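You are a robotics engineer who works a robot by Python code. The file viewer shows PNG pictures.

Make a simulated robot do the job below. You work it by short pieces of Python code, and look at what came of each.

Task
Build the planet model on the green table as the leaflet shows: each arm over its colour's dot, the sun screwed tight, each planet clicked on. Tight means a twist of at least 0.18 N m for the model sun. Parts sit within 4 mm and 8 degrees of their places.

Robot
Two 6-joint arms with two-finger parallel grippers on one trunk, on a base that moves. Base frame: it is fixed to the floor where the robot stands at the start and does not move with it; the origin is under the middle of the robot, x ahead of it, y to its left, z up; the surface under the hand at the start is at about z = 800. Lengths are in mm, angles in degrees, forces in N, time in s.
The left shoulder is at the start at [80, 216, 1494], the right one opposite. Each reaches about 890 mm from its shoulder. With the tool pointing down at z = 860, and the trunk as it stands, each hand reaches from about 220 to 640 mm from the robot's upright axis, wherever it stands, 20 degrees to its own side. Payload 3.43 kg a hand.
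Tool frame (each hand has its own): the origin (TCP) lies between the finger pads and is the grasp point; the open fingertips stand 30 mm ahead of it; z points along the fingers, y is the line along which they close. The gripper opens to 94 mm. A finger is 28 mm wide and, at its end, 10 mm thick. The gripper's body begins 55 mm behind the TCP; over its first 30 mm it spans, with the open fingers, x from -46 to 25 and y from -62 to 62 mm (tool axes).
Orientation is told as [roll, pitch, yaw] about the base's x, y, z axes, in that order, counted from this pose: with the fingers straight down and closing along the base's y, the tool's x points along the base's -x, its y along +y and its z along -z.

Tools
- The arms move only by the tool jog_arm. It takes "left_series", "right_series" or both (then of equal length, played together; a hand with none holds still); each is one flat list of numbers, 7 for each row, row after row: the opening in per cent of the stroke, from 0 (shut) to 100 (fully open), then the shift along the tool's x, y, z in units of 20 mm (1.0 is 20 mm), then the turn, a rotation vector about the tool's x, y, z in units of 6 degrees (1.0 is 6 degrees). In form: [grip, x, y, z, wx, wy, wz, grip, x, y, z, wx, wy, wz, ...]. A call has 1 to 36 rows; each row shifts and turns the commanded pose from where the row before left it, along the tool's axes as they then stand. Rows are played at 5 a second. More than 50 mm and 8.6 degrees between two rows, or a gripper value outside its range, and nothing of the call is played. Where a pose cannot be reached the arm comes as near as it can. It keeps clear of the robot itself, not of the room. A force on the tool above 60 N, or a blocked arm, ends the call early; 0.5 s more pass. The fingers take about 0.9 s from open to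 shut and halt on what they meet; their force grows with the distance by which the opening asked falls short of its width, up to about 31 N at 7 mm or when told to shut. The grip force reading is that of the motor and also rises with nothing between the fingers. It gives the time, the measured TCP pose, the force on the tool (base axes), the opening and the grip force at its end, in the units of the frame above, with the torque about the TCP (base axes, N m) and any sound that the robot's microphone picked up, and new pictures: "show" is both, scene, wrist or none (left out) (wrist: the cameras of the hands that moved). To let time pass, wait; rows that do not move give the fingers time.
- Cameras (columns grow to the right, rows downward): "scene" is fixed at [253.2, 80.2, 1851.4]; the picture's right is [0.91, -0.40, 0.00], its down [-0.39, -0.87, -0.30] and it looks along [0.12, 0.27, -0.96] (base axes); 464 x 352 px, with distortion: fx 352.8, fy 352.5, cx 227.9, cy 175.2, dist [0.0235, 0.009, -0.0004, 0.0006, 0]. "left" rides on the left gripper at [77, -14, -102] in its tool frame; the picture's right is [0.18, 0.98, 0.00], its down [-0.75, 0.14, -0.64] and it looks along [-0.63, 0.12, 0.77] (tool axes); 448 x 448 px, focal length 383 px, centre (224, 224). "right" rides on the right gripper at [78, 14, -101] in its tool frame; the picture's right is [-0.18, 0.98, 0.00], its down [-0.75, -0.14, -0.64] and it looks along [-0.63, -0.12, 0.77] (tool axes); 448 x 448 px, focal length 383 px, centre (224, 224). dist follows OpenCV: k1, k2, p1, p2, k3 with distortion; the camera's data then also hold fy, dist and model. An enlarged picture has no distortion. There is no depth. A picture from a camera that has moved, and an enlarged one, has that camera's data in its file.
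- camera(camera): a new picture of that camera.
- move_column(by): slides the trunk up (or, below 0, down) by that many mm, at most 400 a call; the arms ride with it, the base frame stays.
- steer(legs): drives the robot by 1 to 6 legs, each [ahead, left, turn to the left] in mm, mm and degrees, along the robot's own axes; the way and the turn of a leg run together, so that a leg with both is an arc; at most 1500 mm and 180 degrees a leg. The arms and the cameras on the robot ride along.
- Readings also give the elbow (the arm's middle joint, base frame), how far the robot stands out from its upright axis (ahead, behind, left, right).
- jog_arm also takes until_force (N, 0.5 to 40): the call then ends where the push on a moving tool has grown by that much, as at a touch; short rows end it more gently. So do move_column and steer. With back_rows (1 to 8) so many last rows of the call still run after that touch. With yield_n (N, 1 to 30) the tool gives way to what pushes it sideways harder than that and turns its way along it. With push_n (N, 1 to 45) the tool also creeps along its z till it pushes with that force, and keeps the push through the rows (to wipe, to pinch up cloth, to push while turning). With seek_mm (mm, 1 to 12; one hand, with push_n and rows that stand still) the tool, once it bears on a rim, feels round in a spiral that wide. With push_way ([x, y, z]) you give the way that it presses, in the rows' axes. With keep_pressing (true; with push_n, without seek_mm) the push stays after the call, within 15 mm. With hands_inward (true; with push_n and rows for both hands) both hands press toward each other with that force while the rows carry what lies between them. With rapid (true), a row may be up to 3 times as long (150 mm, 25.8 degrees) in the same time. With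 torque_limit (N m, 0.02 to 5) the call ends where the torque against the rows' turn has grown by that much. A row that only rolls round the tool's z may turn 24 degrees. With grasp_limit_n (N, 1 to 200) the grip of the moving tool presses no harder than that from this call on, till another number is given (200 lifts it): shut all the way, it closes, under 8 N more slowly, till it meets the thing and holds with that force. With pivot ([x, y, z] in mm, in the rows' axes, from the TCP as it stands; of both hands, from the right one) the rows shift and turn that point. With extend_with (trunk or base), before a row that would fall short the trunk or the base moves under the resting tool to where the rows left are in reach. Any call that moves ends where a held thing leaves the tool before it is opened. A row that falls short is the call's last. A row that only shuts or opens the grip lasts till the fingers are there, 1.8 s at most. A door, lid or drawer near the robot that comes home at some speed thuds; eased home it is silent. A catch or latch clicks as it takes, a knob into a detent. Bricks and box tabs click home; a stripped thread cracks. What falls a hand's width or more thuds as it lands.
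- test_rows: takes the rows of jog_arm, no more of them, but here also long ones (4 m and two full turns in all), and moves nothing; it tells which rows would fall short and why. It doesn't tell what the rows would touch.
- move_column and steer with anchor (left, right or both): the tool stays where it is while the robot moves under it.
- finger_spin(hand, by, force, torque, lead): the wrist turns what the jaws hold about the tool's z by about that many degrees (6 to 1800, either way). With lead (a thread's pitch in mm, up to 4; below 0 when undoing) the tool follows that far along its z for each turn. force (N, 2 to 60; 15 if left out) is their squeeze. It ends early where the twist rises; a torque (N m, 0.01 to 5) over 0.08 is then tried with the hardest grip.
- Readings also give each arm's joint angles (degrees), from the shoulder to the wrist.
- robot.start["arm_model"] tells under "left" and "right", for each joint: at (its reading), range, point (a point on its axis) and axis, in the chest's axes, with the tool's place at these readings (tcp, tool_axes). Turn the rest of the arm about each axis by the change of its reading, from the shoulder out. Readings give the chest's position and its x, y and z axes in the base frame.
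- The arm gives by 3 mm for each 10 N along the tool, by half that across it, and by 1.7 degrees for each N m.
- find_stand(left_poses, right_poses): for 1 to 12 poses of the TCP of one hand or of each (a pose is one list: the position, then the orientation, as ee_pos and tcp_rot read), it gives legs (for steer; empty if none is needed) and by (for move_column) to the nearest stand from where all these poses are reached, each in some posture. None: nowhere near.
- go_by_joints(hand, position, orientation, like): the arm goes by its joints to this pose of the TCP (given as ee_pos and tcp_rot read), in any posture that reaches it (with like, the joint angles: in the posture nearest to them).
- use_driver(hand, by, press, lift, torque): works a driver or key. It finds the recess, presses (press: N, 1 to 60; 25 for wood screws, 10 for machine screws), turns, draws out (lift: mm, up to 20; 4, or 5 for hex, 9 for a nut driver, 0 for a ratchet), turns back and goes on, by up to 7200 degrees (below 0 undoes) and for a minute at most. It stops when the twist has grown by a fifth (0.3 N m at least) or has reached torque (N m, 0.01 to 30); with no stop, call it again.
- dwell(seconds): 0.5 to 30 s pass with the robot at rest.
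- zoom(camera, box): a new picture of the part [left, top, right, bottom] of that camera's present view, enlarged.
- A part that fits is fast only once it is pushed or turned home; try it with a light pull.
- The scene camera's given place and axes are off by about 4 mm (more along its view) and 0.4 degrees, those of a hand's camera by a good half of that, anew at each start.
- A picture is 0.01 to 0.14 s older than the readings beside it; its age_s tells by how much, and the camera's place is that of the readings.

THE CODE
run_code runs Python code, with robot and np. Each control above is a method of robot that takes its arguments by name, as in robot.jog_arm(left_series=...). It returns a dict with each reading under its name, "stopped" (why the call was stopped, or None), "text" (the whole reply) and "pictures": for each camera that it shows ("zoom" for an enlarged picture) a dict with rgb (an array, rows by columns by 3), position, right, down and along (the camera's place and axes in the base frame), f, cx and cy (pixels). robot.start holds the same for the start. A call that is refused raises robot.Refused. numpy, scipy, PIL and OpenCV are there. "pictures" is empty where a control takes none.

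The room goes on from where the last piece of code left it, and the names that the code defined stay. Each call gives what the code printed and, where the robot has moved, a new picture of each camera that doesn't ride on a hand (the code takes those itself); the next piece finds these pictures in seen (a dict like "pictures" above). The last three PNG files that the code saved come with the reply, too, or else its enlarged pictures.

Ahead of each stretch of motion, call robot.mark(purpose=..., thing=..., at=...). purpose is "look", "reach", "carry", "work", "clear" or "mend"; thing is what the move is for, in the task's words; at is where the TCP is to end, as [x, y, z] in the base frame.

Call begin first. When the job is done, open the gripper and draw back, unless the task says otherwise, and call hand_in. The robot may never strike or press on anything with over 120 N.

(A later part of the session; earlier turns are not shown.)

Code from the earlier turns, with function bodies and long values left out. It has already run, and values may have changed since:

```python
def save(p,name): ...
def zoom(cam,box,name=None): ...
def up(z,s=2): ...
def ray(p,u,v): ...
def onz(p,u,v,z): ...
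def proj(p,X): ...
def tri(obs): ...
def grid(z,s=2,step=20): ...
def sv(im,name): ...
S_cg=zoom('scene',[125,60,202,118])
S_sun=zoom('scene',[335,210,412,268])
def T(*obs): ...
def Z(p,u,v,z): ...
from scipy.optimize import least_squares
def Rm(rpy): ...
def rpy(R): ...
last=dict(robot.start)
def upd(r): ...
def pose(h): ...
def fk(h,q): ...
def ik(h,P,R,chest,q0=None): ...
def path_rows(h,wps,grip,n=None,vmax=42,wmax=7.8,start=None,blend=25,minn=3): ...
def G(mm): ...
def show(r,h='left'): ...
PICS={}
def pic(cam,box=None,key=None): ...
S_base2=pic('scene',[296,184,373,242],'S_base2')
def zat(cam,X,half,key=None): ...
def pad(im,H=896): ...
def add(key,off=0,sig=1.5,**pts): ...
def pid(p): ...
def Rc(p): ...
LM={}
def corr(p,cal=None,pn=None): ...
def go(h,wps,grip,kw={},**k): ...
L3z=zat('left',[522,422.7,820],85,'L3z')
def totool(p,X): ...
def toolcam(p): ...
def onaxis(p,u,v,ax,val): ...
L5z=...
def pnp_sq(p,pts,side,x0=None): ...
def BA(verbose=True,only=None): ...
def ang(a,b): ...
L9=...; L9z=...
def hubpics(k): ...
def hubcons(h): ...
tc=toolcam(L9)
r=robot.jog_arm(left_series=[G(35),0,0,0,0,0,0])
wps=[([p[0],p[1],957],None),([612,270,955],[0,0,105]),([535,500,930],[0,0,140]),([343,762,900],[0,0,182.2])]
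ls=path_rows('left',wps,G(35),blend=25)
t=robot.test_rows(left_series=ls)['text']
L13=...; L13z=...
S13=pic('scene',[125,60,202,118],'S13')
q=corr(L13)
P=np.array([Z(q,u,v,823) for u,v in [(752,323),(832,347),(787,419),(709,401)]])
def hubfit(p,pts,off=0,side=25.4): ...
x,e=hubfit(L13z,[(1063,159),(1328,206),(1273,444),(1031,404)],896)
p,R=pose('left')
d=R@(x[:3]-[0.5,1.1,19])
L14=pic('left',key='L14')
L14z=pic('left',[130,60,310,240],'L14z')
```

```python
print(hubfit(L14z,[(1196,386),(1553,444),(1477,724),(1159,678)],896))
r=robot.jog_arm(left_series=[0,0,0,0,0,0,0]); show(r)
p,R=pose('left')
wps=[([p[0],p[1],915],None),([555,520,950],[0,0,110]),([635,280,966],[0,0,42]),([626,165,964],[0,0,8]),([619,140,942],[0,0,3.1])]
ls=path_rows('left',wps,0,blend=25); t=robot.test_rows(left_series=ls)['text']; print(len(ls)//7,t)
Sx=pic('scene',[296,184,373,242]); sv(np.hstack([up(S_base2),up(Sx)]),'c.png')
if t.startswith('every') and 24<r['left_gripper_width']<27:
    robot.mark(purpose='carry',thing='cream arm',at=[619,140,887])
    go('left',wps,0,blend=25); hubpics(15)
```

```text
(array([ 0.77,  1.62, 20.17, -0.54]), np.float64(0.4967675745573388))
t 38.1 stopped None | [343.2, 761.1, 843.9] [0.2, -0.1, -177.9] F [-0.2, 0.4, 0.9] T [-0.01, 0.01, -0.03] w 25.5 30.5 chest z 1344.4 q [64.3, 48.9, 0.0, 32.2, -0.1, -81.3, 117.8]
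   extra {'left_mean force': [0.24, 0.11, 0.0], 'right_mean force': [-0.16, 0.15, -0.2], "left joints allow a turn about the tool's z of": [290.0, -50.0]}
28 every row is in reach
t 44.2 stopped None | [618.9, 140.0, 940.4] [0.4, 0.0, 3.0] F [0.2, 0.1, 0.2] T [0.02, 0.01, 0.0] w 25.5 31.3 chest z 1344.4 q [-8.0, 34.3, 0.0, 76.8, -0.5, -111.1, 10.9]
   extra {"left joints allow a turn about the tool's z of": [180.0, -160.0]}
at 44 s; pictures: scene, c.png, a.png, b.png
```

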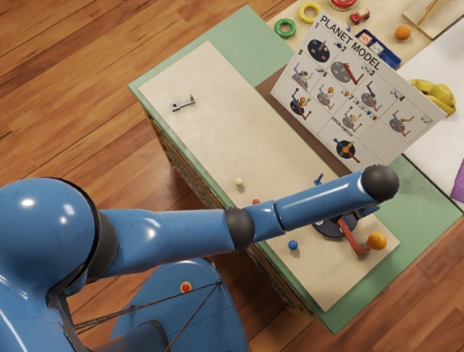

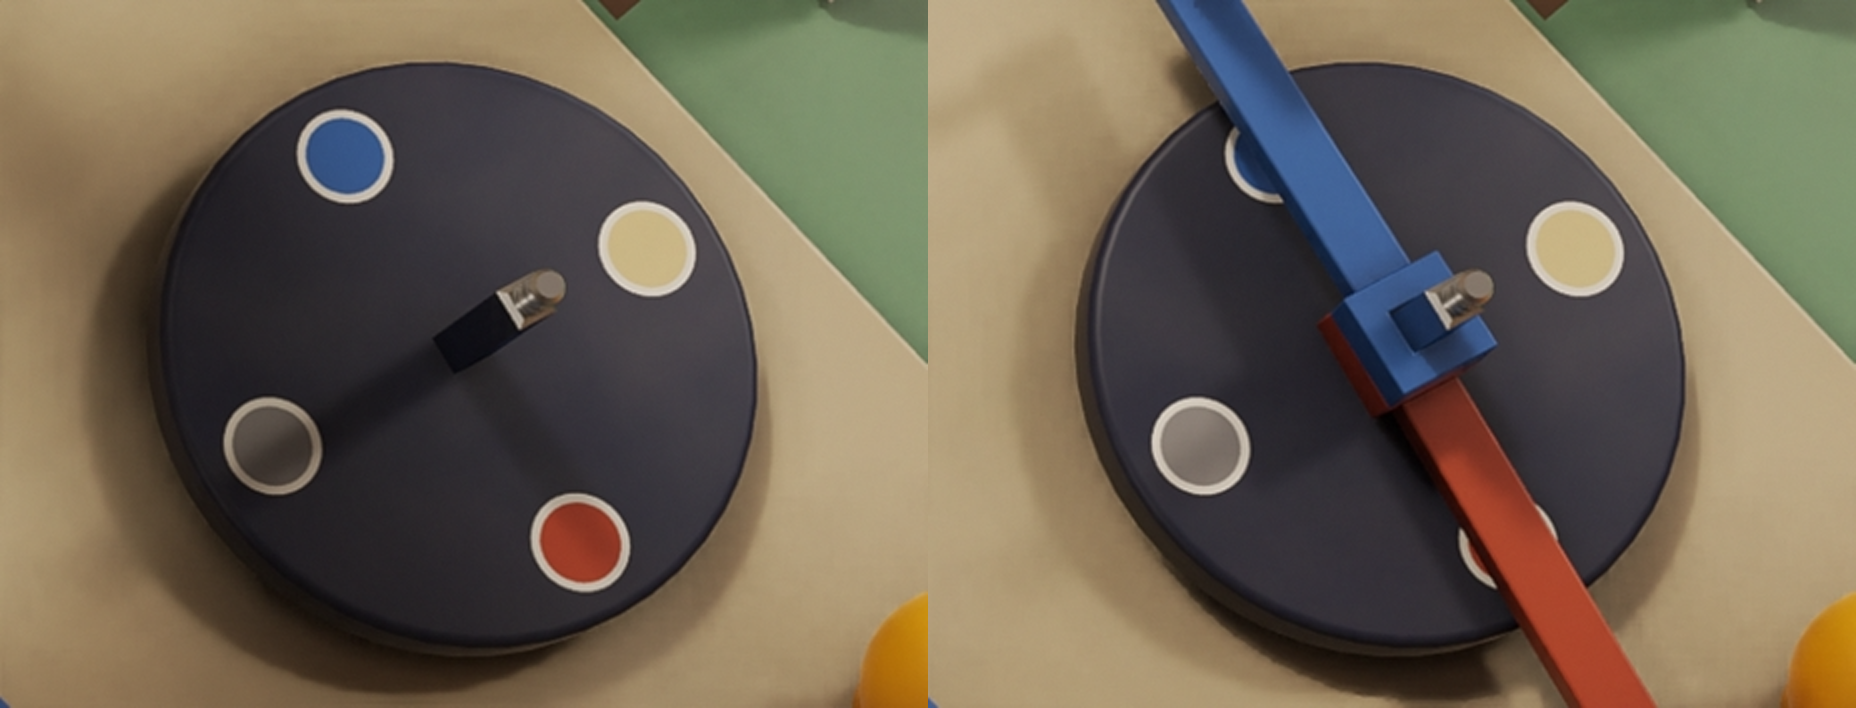

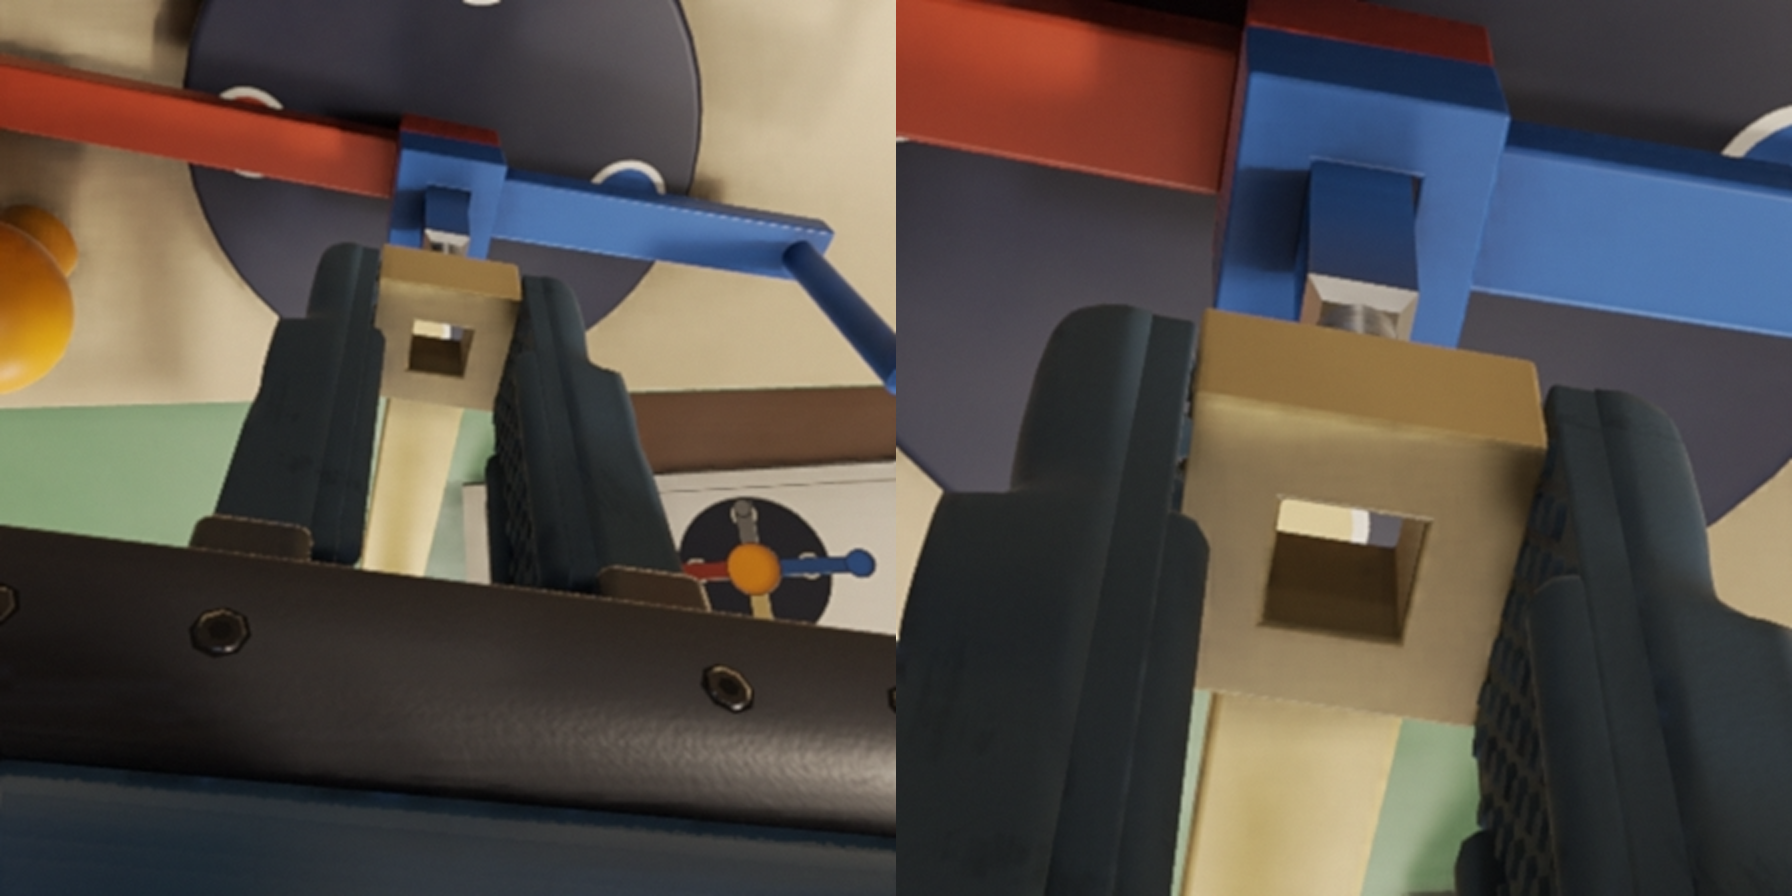

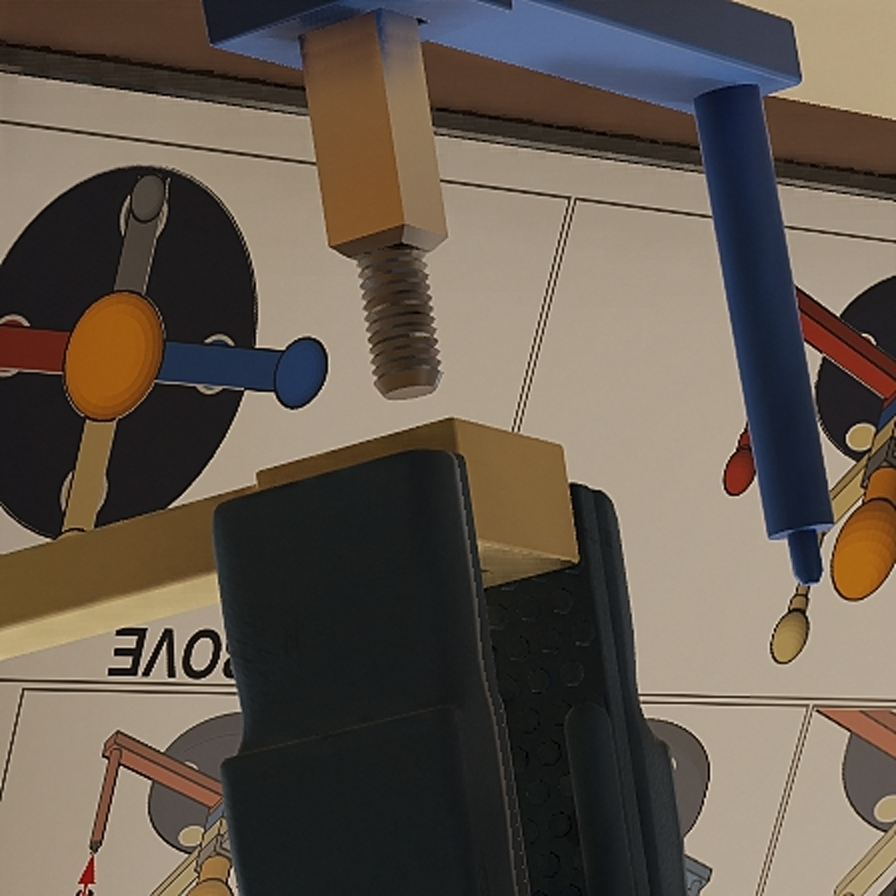

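```python
def plane_off(p,uv_held,uv_tgt,dist_pt):
    """signed horizontal distance (target minus held) across camera p's view; returns normal, value"""
    q=corr(p); o,d1=ray(q,uv_held[0]/2,uv_held[1]/2); _,d2=ray(q,uv_tgt[0]/2,uv_tgt[1]/2)
    a1=np.arctan2(d1[1],d1[0]); a2=np.arctan2(d2[1],d2[0]); D=np.linalg.norm((np.array(dist_pt)-o)[:2]); a=(a1+a2)/2
    return np.array([-np.sin(a),np.cos(a)]),(a2-a1)*D, [o[2]+D*d[2]/np.linalg.norm(d[:2]) for d in (d1,d2)]
def solve_off(*pl):
    for x in pl: print('  plane',x[0],round(x[1],2),'z held,target',np.round(x[2],1))
    return np.linalg.lstsq(np.array([x[0] for x in pl]),np.array([x[1] for x in pl]),rcond=None)[0]
Lz=PICS['L15z']
x,e=hubfit(Lz,[(1196,391),(1548,447),(1473,724),None],896); print(x,e)
hc=2*proj(toolcam(Lz),x[:3])
x2=onaxis(toolcam(Lz),(1363-896)/2,283/2,2,940.4-880.5); print('post edge',x2)
pc=2*proj(toolcam(Lz),x2-[5.2,0,0])
print(solve_off(plane_off(Lz,hc,pc,LM['stud']),plane_off(PICS['R15'],(410.5,456.5),(409,392),LM['stud'])))
```

```text
[-0.51 -0.45 20.97 -0.54] 0.17986410562934907
post edge [ 4.8   0.05 59.9 ]
  plane [-0.23  0.97] 0.76 z held,target [921.6 883.4]
  plane [-0.91  0.42] 0.86 z held,target [905.6 898.3]
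[-0.66  0.63]
at 44 s; pictures: none, as the robot has not moved
```

```python
p,R=pose('left'); o=[0.15,0,3.3]
go('left',[(p+[-0.6,0.5,-5],o),(p+[-0.6,0.5,-52],o)],0,kw=dict(until_force=5),vmax=5.5,blend=2)
L16=pic('left',key='L16'); R16=zat('right',[616,141,870],50,'R16'); sv(np.hstack([up(L16),up(R16)]),'a.png')
S16=pic('scene',[145,75,222,133],'S16'); sv(up(S16),'b.png')
```

```text
t 47.5 stopped stopped in row 13 (left hand): the force on the tool changed by as much as was asked; the commanded pose now lies on the row's line, as far along as the tool got | [617.7, 141.9, 889.9] [0.1, -0.1, 3.5] F [0.8, 1.6, 0.9] T [0.04, -0.04, 0.0] w 25.5 31.6 chest z 1344.4 q [-7.8, 32.3, 0.0, 71.1, 0.0, -103.1, 11.4]
   extra {"left joints allow a turn about the tool's z of": [180.0, -160.0], 'stopped in row 13 (left hand)': "the force on the tool changed by as much as was asked; the commanded pose now lies on the row's line, as far along as the tool got"}
at 47 s; pictures: scene, a.png, b.png
```

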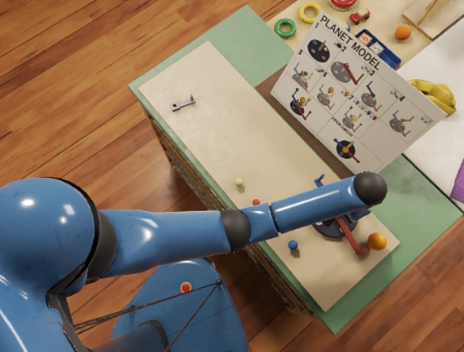

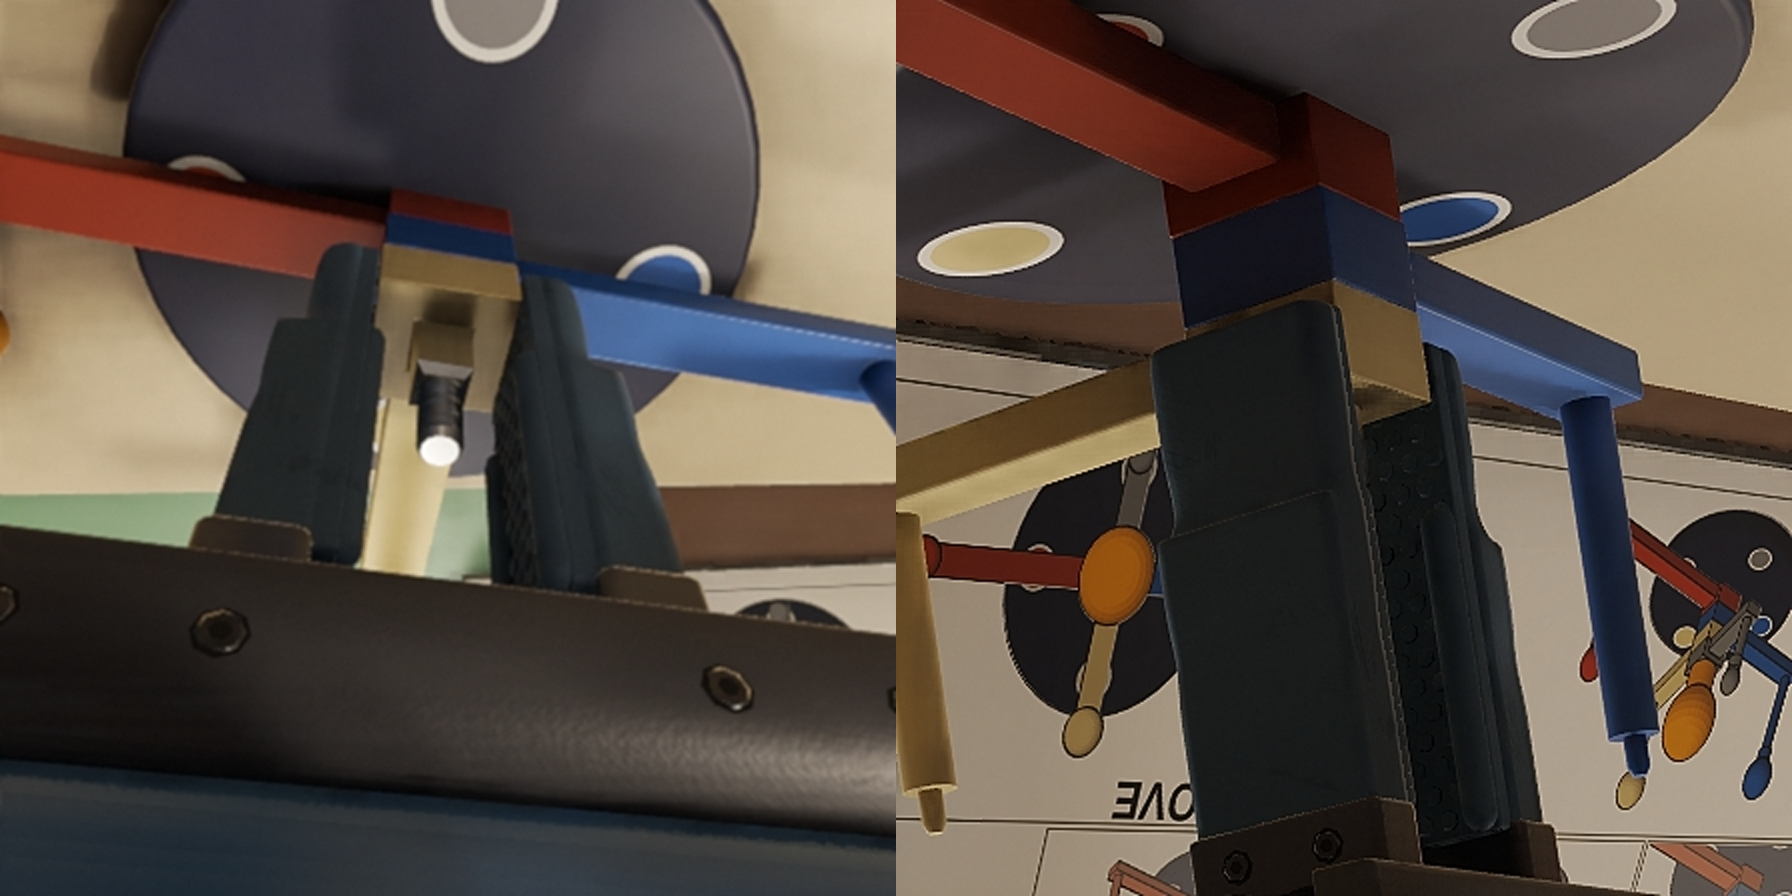

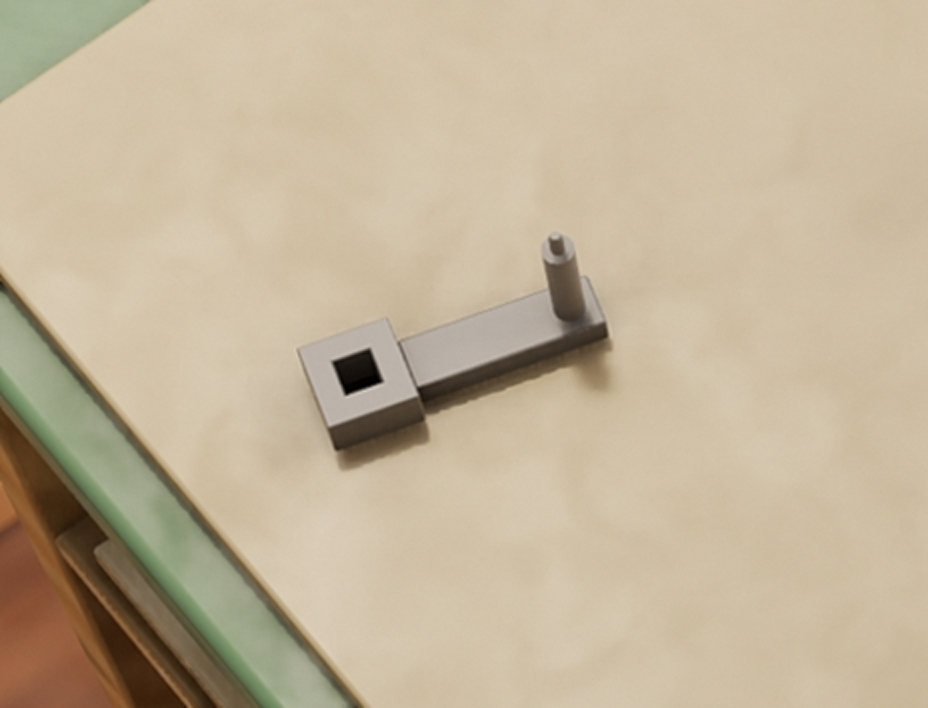

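```python
q=corr(S16)
P=np.array([Z(q,u,v,823) for u,v in [(298,348),(387,318),(419,393),(331,424)]]); e=np.roll(P,-1,0)-P
print(P.mean(0),np.linalg.norm(e,axis=1),np.degrees(np.arctan2(e[:,1],e[:,0]))); hg=P.mean(0); print(Z(q,569,307,818))
robot.mark(purpose='clear',thing='cream arm',at=[617,141,960])
r=robot.jog_arm(left_series=[G(38),0,0,0,0,0,0]); show(r)
p,R=pose('left')
wps=[([p[0],p[1],962],None),([628,280,963],[0,0,40]),([520,490,930],[0,0,110]),([hg[0],hg[1],893],[0,0,178.3])]
ls=path_rows('left',wps,G(38),blend=25); t=robot.test_rows(left_series=ls)['text']; print(len(ls)//7,t)
if t.startswith('every'):
    robot.mark(purpose='reach',thing='grey arm',at=[hg[0],hg[1],842])
    go('left',wps,G(38),blend=25)
    L17=pic('left',key='L17'); L17z=zat('left',hg,70,'L17z'); R17=zat('right',[616,140,870],100,'R17')
    sv(np.hstack([up(L17),up(L17z)]),'a.png'); sv(up(R17),'b.png')
```

```text
[319.28 659.45 823.  ] [25.28 24.52 24.98 24.86] [ -3.06 -90.97 177.68  89.7 ]
[378.83 656.95 818.  ]
t 48.4 stopped None | [617.0, 140.4, 888.1] [0.1, -0.1, 3.5] F [-0.8, -0.5, -0.5] T [-0.01, -0.02, 0.0] w 38.1 0.0 chest z 1344.4 q [-7.9, 32.2, 0.0, 71.1, 0.0, -103.1, 11.5]
   extra {'left_mean force': [0.12, 1.2, 0.42], 'right_mean force': [-0.09, -0.08, 0.0], "left joints allow a turn about the tool's z of": [180.0, -160.0]}
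27 every row is in reach
t 54.0 stopped None | [320.5, 660.1, 894.0] [0.4, 0.0, 178.2] F [-0.5, -0.5, 0.0] T [-0.01, -0.01, 0.02] w 38.1 0.0 chest z 1344.4 q [61.7, 26.2, 0.0, 81.8, 0.1, -108.4, 116.6]
   extra {"left joints allow a turn about the tool's z of": [280.0, -50.0]}
at 54 s; pictures: scene, a.png, b.png
```

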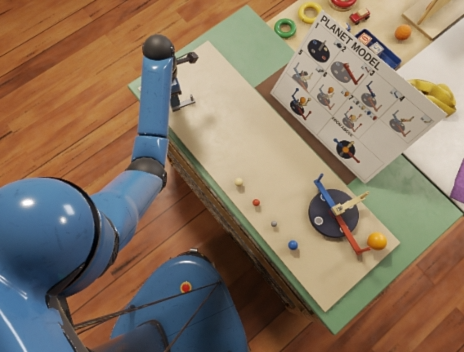

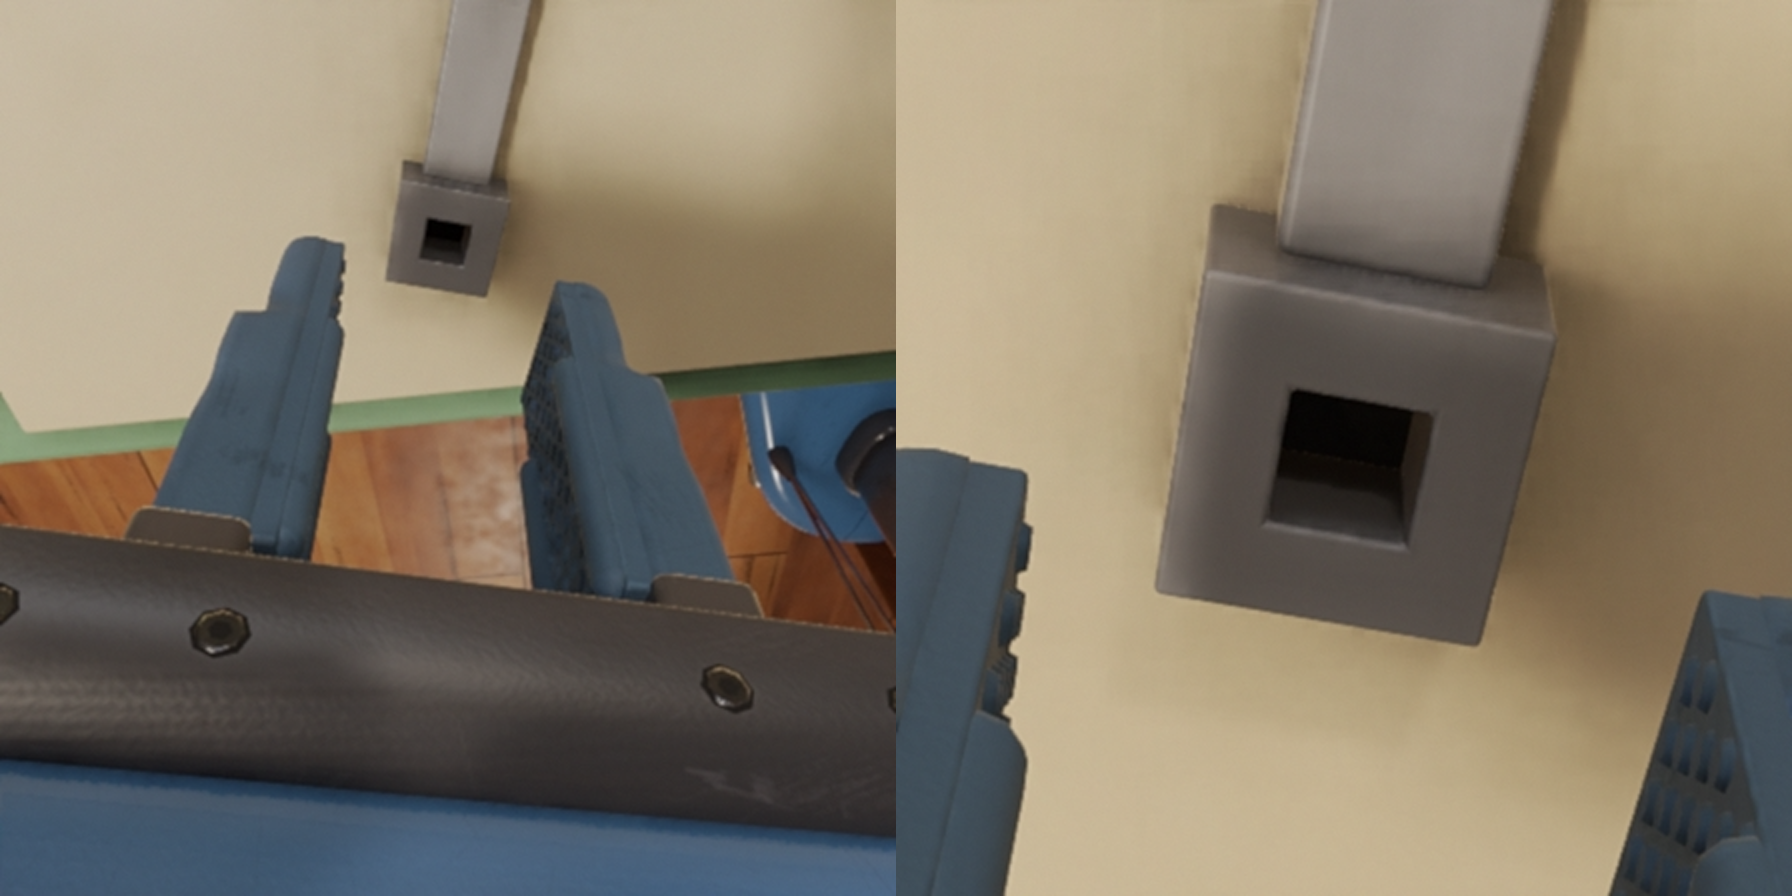

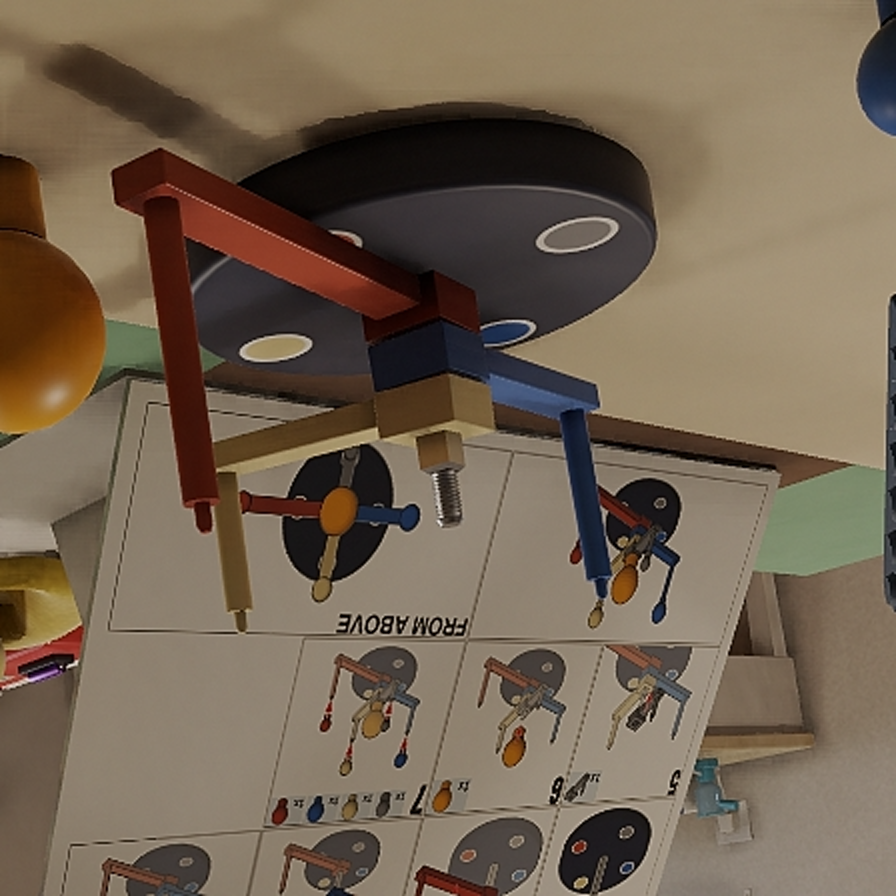

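```python
x,e=hubfit(L17z,[(1205,268),(1558,333),(1479,647),(1155,590)],896); print(x,e)
p,R=pose('left'); d=R@(x[:3]-[-0.3,0.8,19]); print(d)
go('left',[(p+[d[0],d[1],-20],None),(p+d,None)],G(38),vmax=22,blend=10)
L18z=pic('left',[130,60,310,240],'L18z'); sv(up(L18z),'c.png')
r=robot.jog_arm(left_series=[0,0,0,0,0,0,0]); show(r)
p,R=pose('left')
wps=[([p[0],p[1],900],None),([525,490,930],[0,0,110]),([630,290,964],[0,0,42]),([622,165,964],[0,0,8]),([617.5,141,940],[0,0,3.3])]
ls=path_rows('left',wps,0,blend=25); t=robot.test_rows(left_series=ls)['text']; print(len(ls)//7,t)
if t.startswith('every') and 24<r['left_gripper_width']<27:
    robot.mark(purpose='carry',thing='grey arm',at=[617.5,141,902])
    go('left',wps,0,blend=25); hubpics(19)
```

```text
[-1.15  2.53 68.85  0.24] 0.4350222952485865
[ -0.91  -2.05 -49.84]
t 55.3 stopped None | [319.1, 658.2, 844.3] [0.3, 0.0, 178.2] F [-0.2, 0.5, -0.2] T [0.01, 0.01, 0.0] w 38.1 0.1 chest z 1344.4 q [61.6, 24.7, 0.0, 75.3, 0.0, -100.4, 116.5]
   extra {"left joints allow a turn about the tool's z of": [280.0, -50.0]}
t 56.1 stopped None | [318.4, 658.4, 844.3] [0.3, 0.0, 178.2] F [-0.2, -0.7, -0.4] T [0.01, -0.03, -0.03] w 25.2 31.4 chest z 1344.4 q [61.6, 24.6, 0.0, 75.5, 0.0, -100.4, 116.5]
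   extra {'left_mean force': [-0.02, 0.24, -0.33], 'right_mean force': [0.29, -0.25, -0.2], "left joints allow a turn about the tool's z of": [280.0, -50.0]}
27 every row is in reach
t 62.0 stopped None | [621.1, 140.6, 937.8] [0.0, 0.4, 3.6] F [0.7, 0.9, 0.0] T [0.0, 0.04, 0.01] w 25.1 31.2 chest z 1344.4 q [-7.9, 34.5, 0.0, 76.1, 0.0, -110.8, 11.5]
   extra {"left joints allow a turn about the tool's z of": [180.0, -160.0]}
at 62 s; pictures: scene, c.png, a.png, b.png
```

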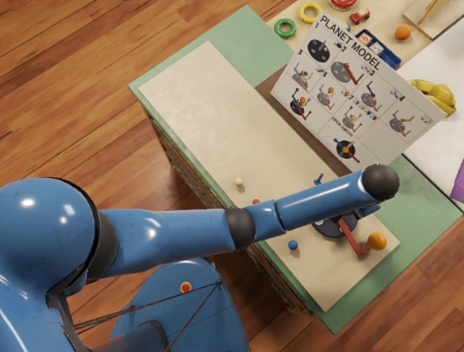

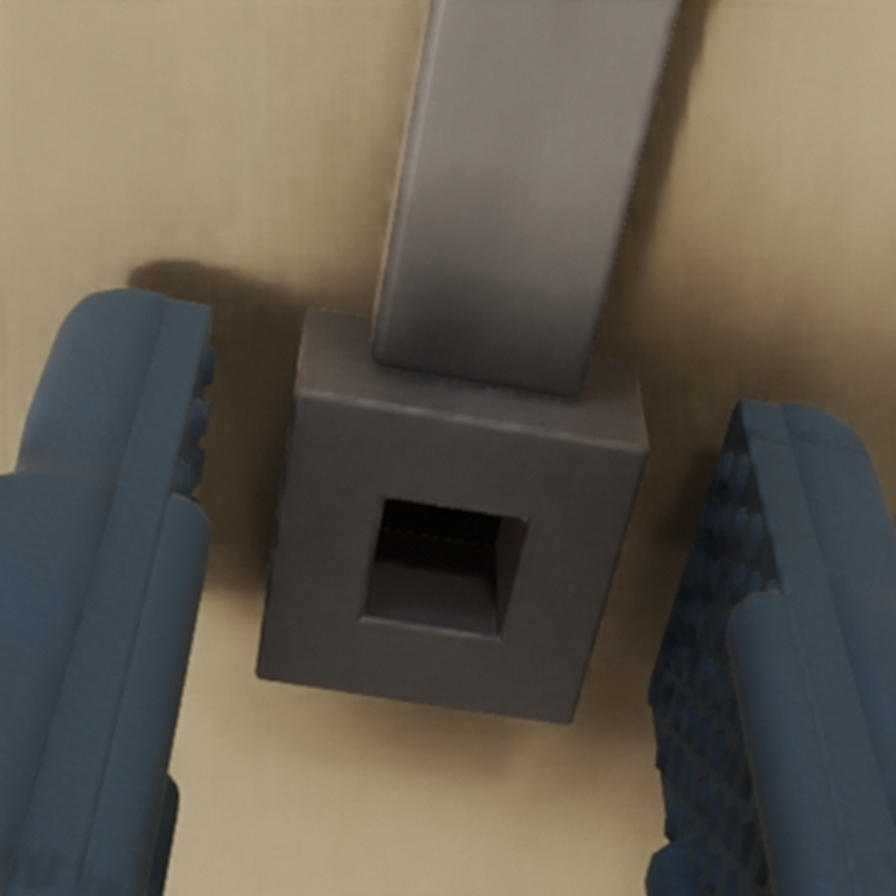

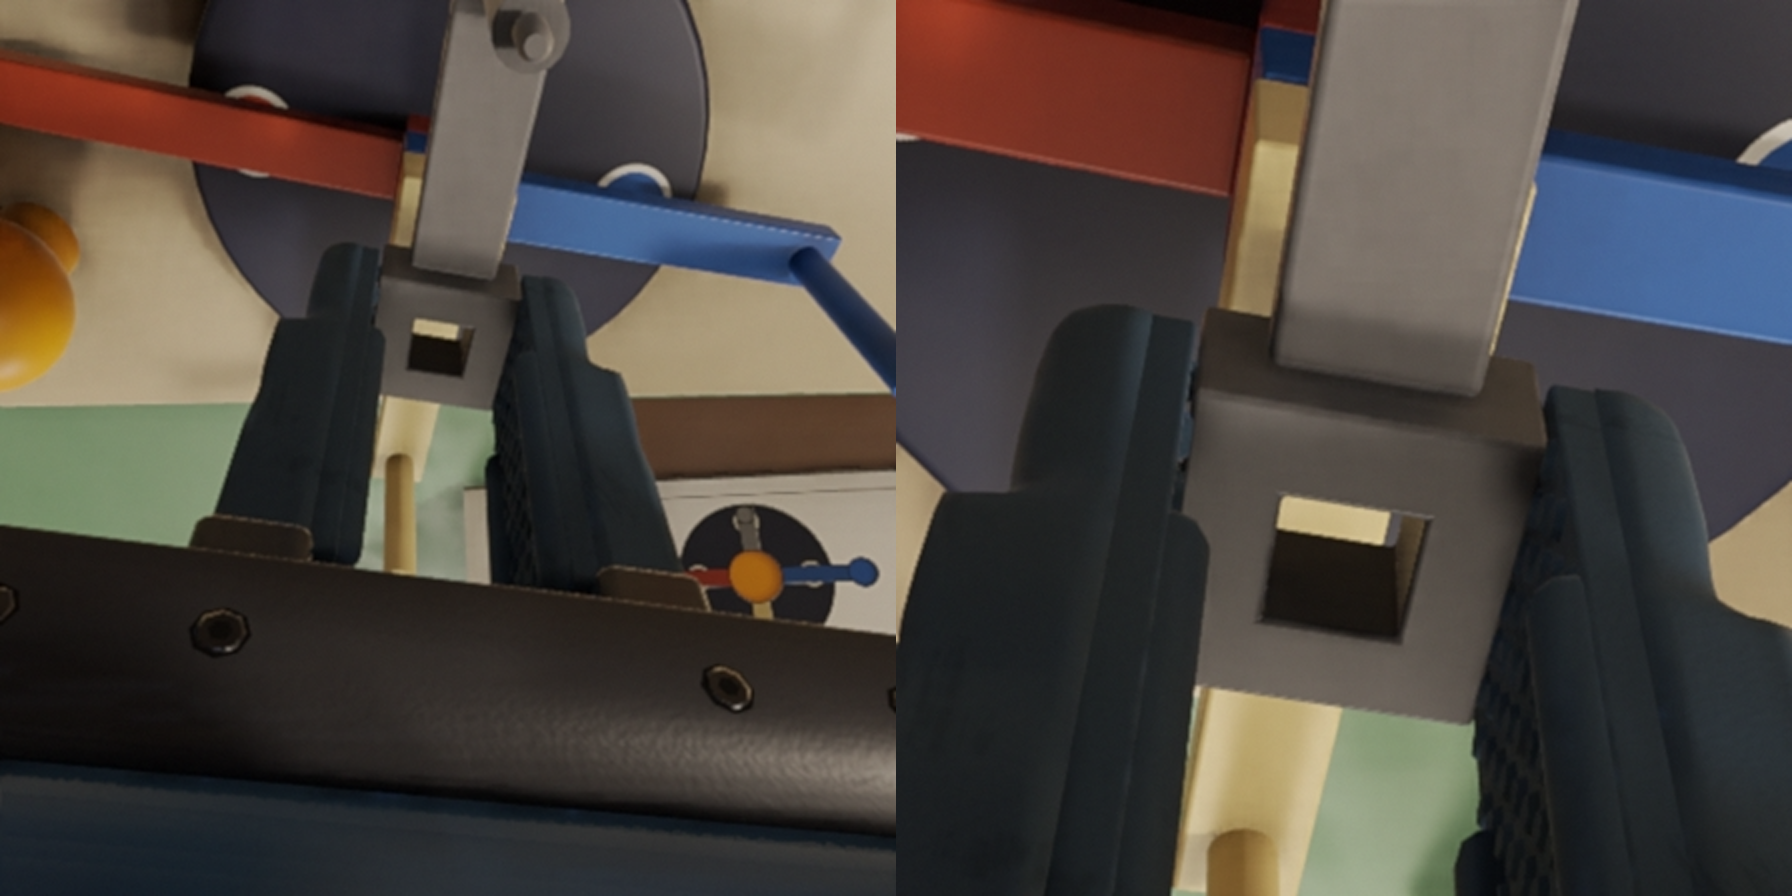

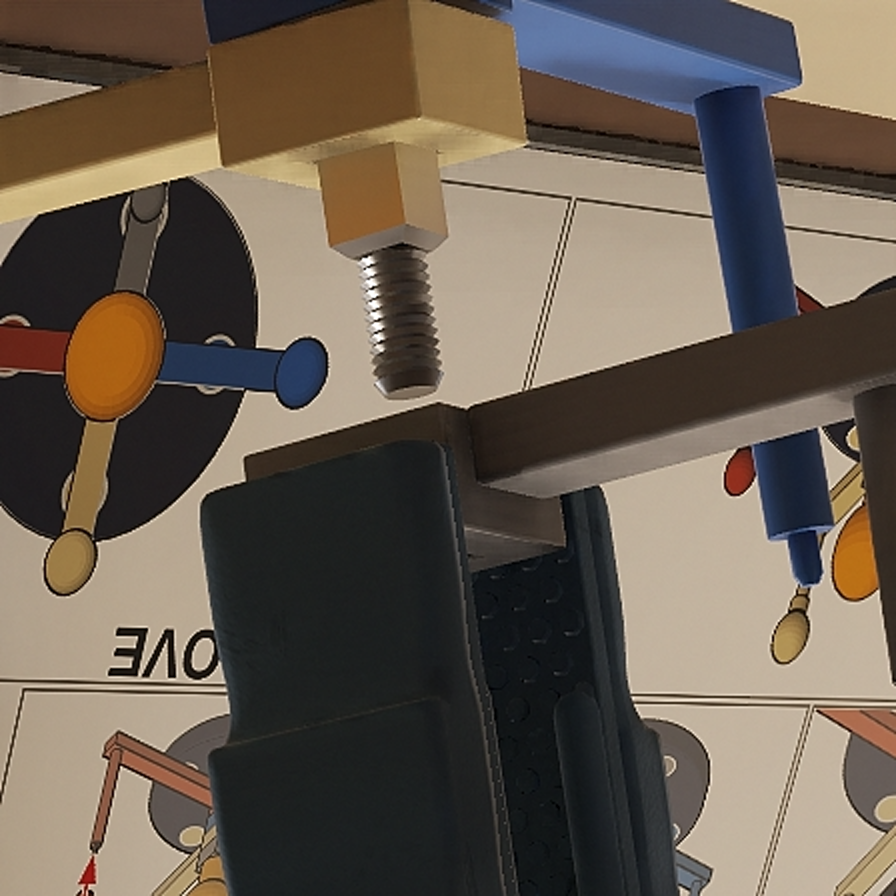

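```python
Lz=PICS['L19z']; tc=toolcam(Lz)
x,e=hubfit(Lz,[(1198,388),(1548,446),(1471,724),None],896); print(x,e); hc=2*proj(tc,x[:3])
a=onaxis(tc,(1255-896)/2,70,2,938-869.5); b=onaxis(tc,(1537-896)/2,185/2,2,938-869.5); print(a,b)
pc=2*proj(tc,(a+b)/2-[12.8,0,0])
d=solve_off(plane_off(Lz,hc,pc,LM['stud']),plane_off(PICS['R19'],(397.5,441),(409,392),LM['stud'])); print(d)
assert np.abs(d).max()<3
p,R=pose('left'); o=[0,0.1,3.5]
go('left',[(p+[d[0],d[1],-4],o),(p+[d[0],d[1],-37],o)],0,kw=dict(until_force=5),vmax=5.5,blend=2)
L20=pic('left',key='L20'); R20=zat('right',[616,141,870],50,'R20'); sv(np.hstack([up(L20),up(R20)]),'a.png')
S20=pic('scene',[335,210,412,268],'S20'); sv(np.hstack([up(S_sun),up(S20)]),'b.png')
```

```text
[ 1.3   0.78 20.06 -0.09] 0.37070773119984324
[13.7  -9.92 68.5 ] [14.36 16.02 68.5 ]
  plane [-0.24  0.97] 2.22 z held,target [920.8 873.9]
  plane [-0.91  0.42] 2.06 z held,target [903.6 898.2]
[-1.38  1.95]
t 64.0 stopped stopped in row 7 (left hand): the force on the tool changed by as much as was asked; the commanded pose now lies on the row's line, as far along as the tool got | [618.0, 141.9, 914.4] [0.3, -0.3, 3.1] F [-0.9, 0.0, -0.6] T [0.04, -0.03, 0.02] w 25.1 30.6 chest z 1344.4 q [-7.8, 32.9, 0.0, 74.6, -0.3, -107.2, 10.8]
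   extra {"left joints allow a turn about the tool's z of": [180.0, -160.0], 'stopped in row 7 (left hand)': "the force on the tool changed by as much as was asked; the commanded pose now lies on the row's line, as far along as the tool got"}
at 64 s; pictures: scene, a.png, b.png
```

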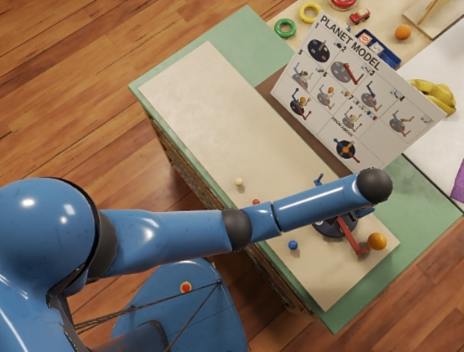

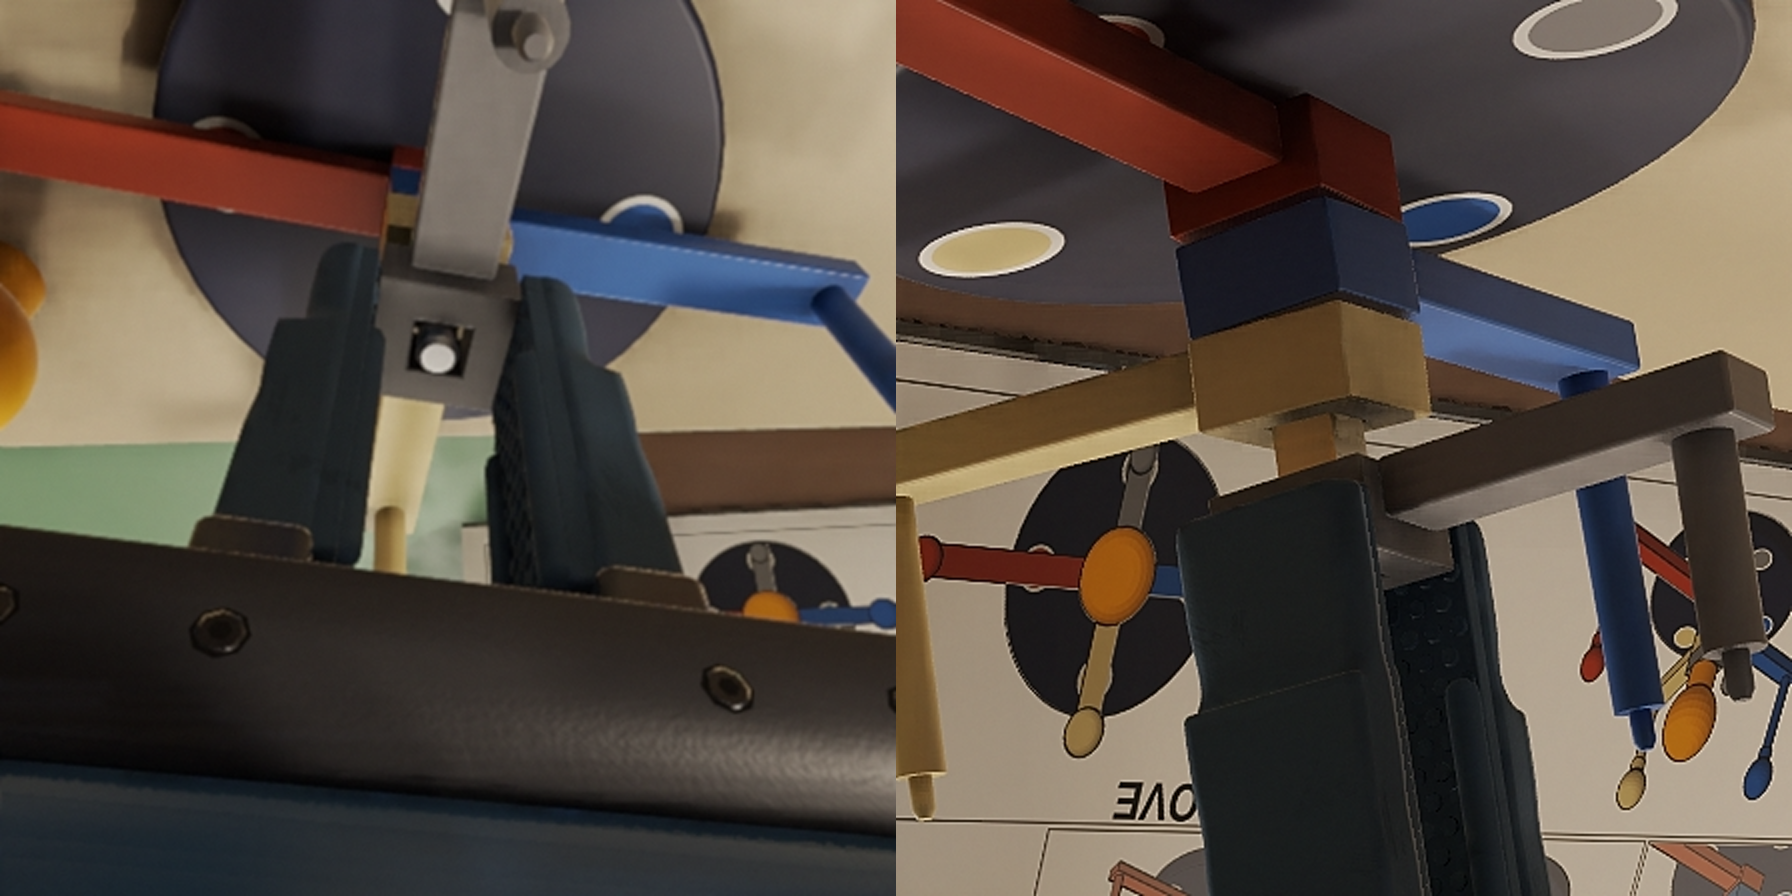

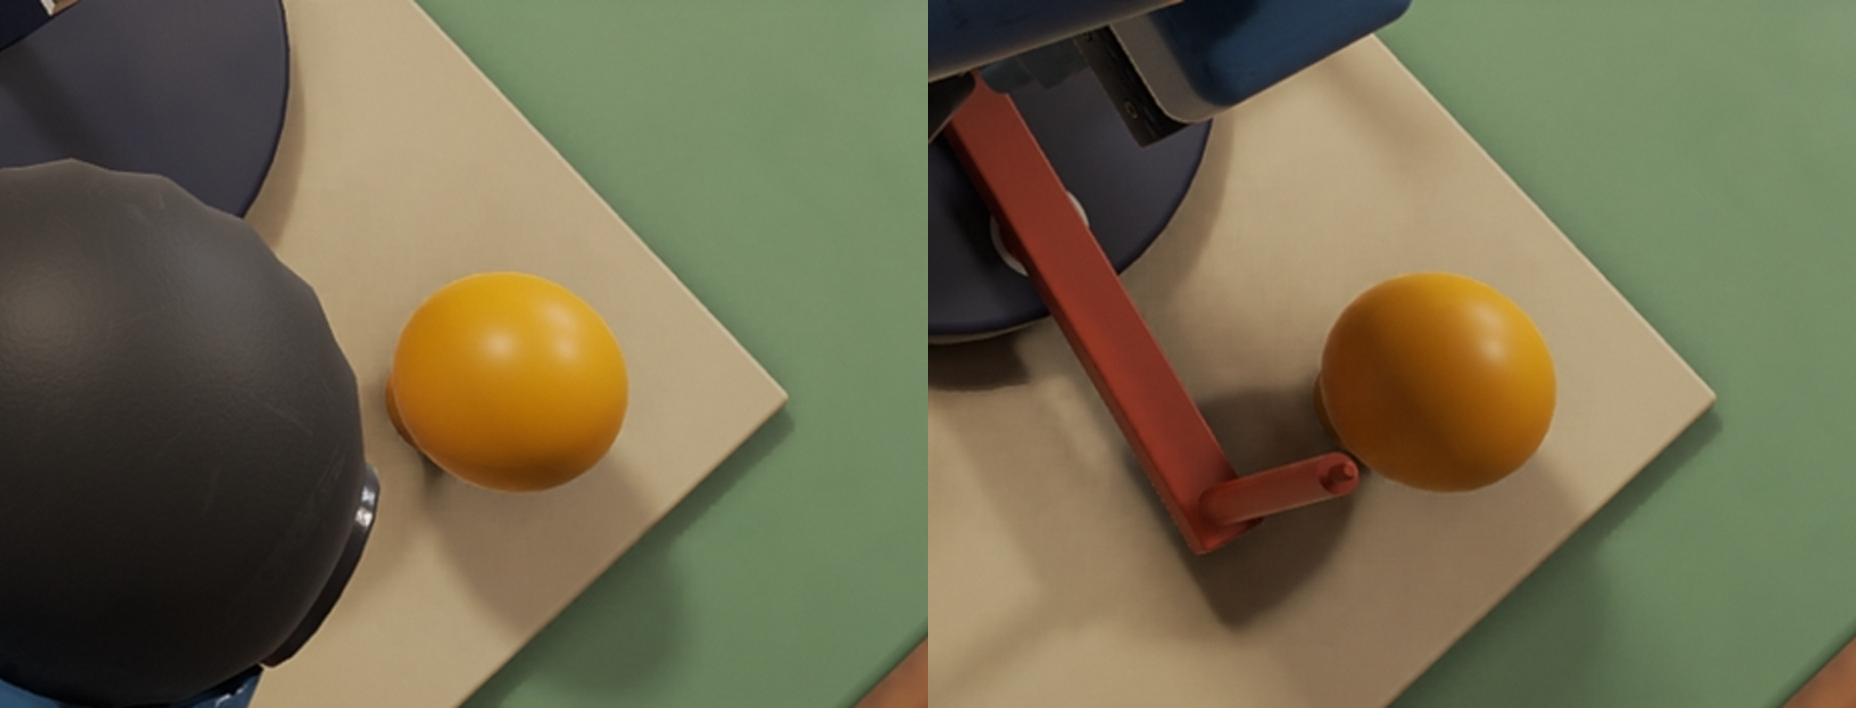

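```python
print(last['text'][:600])
L20z=pic('left',[180,135,260,215],'L20z'); R20z=zat('right',[616,141,885],38,'R20z'); sv(np.hstack([up(L20z),up(R20z)]),'a.png')
```

```text
t: 64.0
left_ee_pos: [618.0, 141.9, 914.4]
left_tcp_rot: [0.3, -0.3, 3.1]
left_force: [-0.9, 0.0, -0.6]
left_torque: [0.04, -0.03, 0.02]
left_gripper_width: 25.1
left_finger_force: 30.6
left_joint angles: [-7.8, 32.9, 0.0, 74.6, -0.3, -107.2, 10.8]
left_elbow: [304.7, 183.1, 1062.2]
right_ee_pos: [469.7, -210.4, 1000.5]
right_tcp_rot: [0.1, -47.7, 66.8]
right_force: [0.1, -0.5, 0.1]
right_torque: [0.04, -0.01, 0.0]
right_gripper_width: 94.2
right_finger_force: 0.1
right_joint angles: [22.2, 6.1, 0.0, 118.7, 53.0, -112.1, -62.3]
right_elbow: [148.5, -245.3, 987.9]
left joints allow a turn about
at 64 s; pictures: a.png
```

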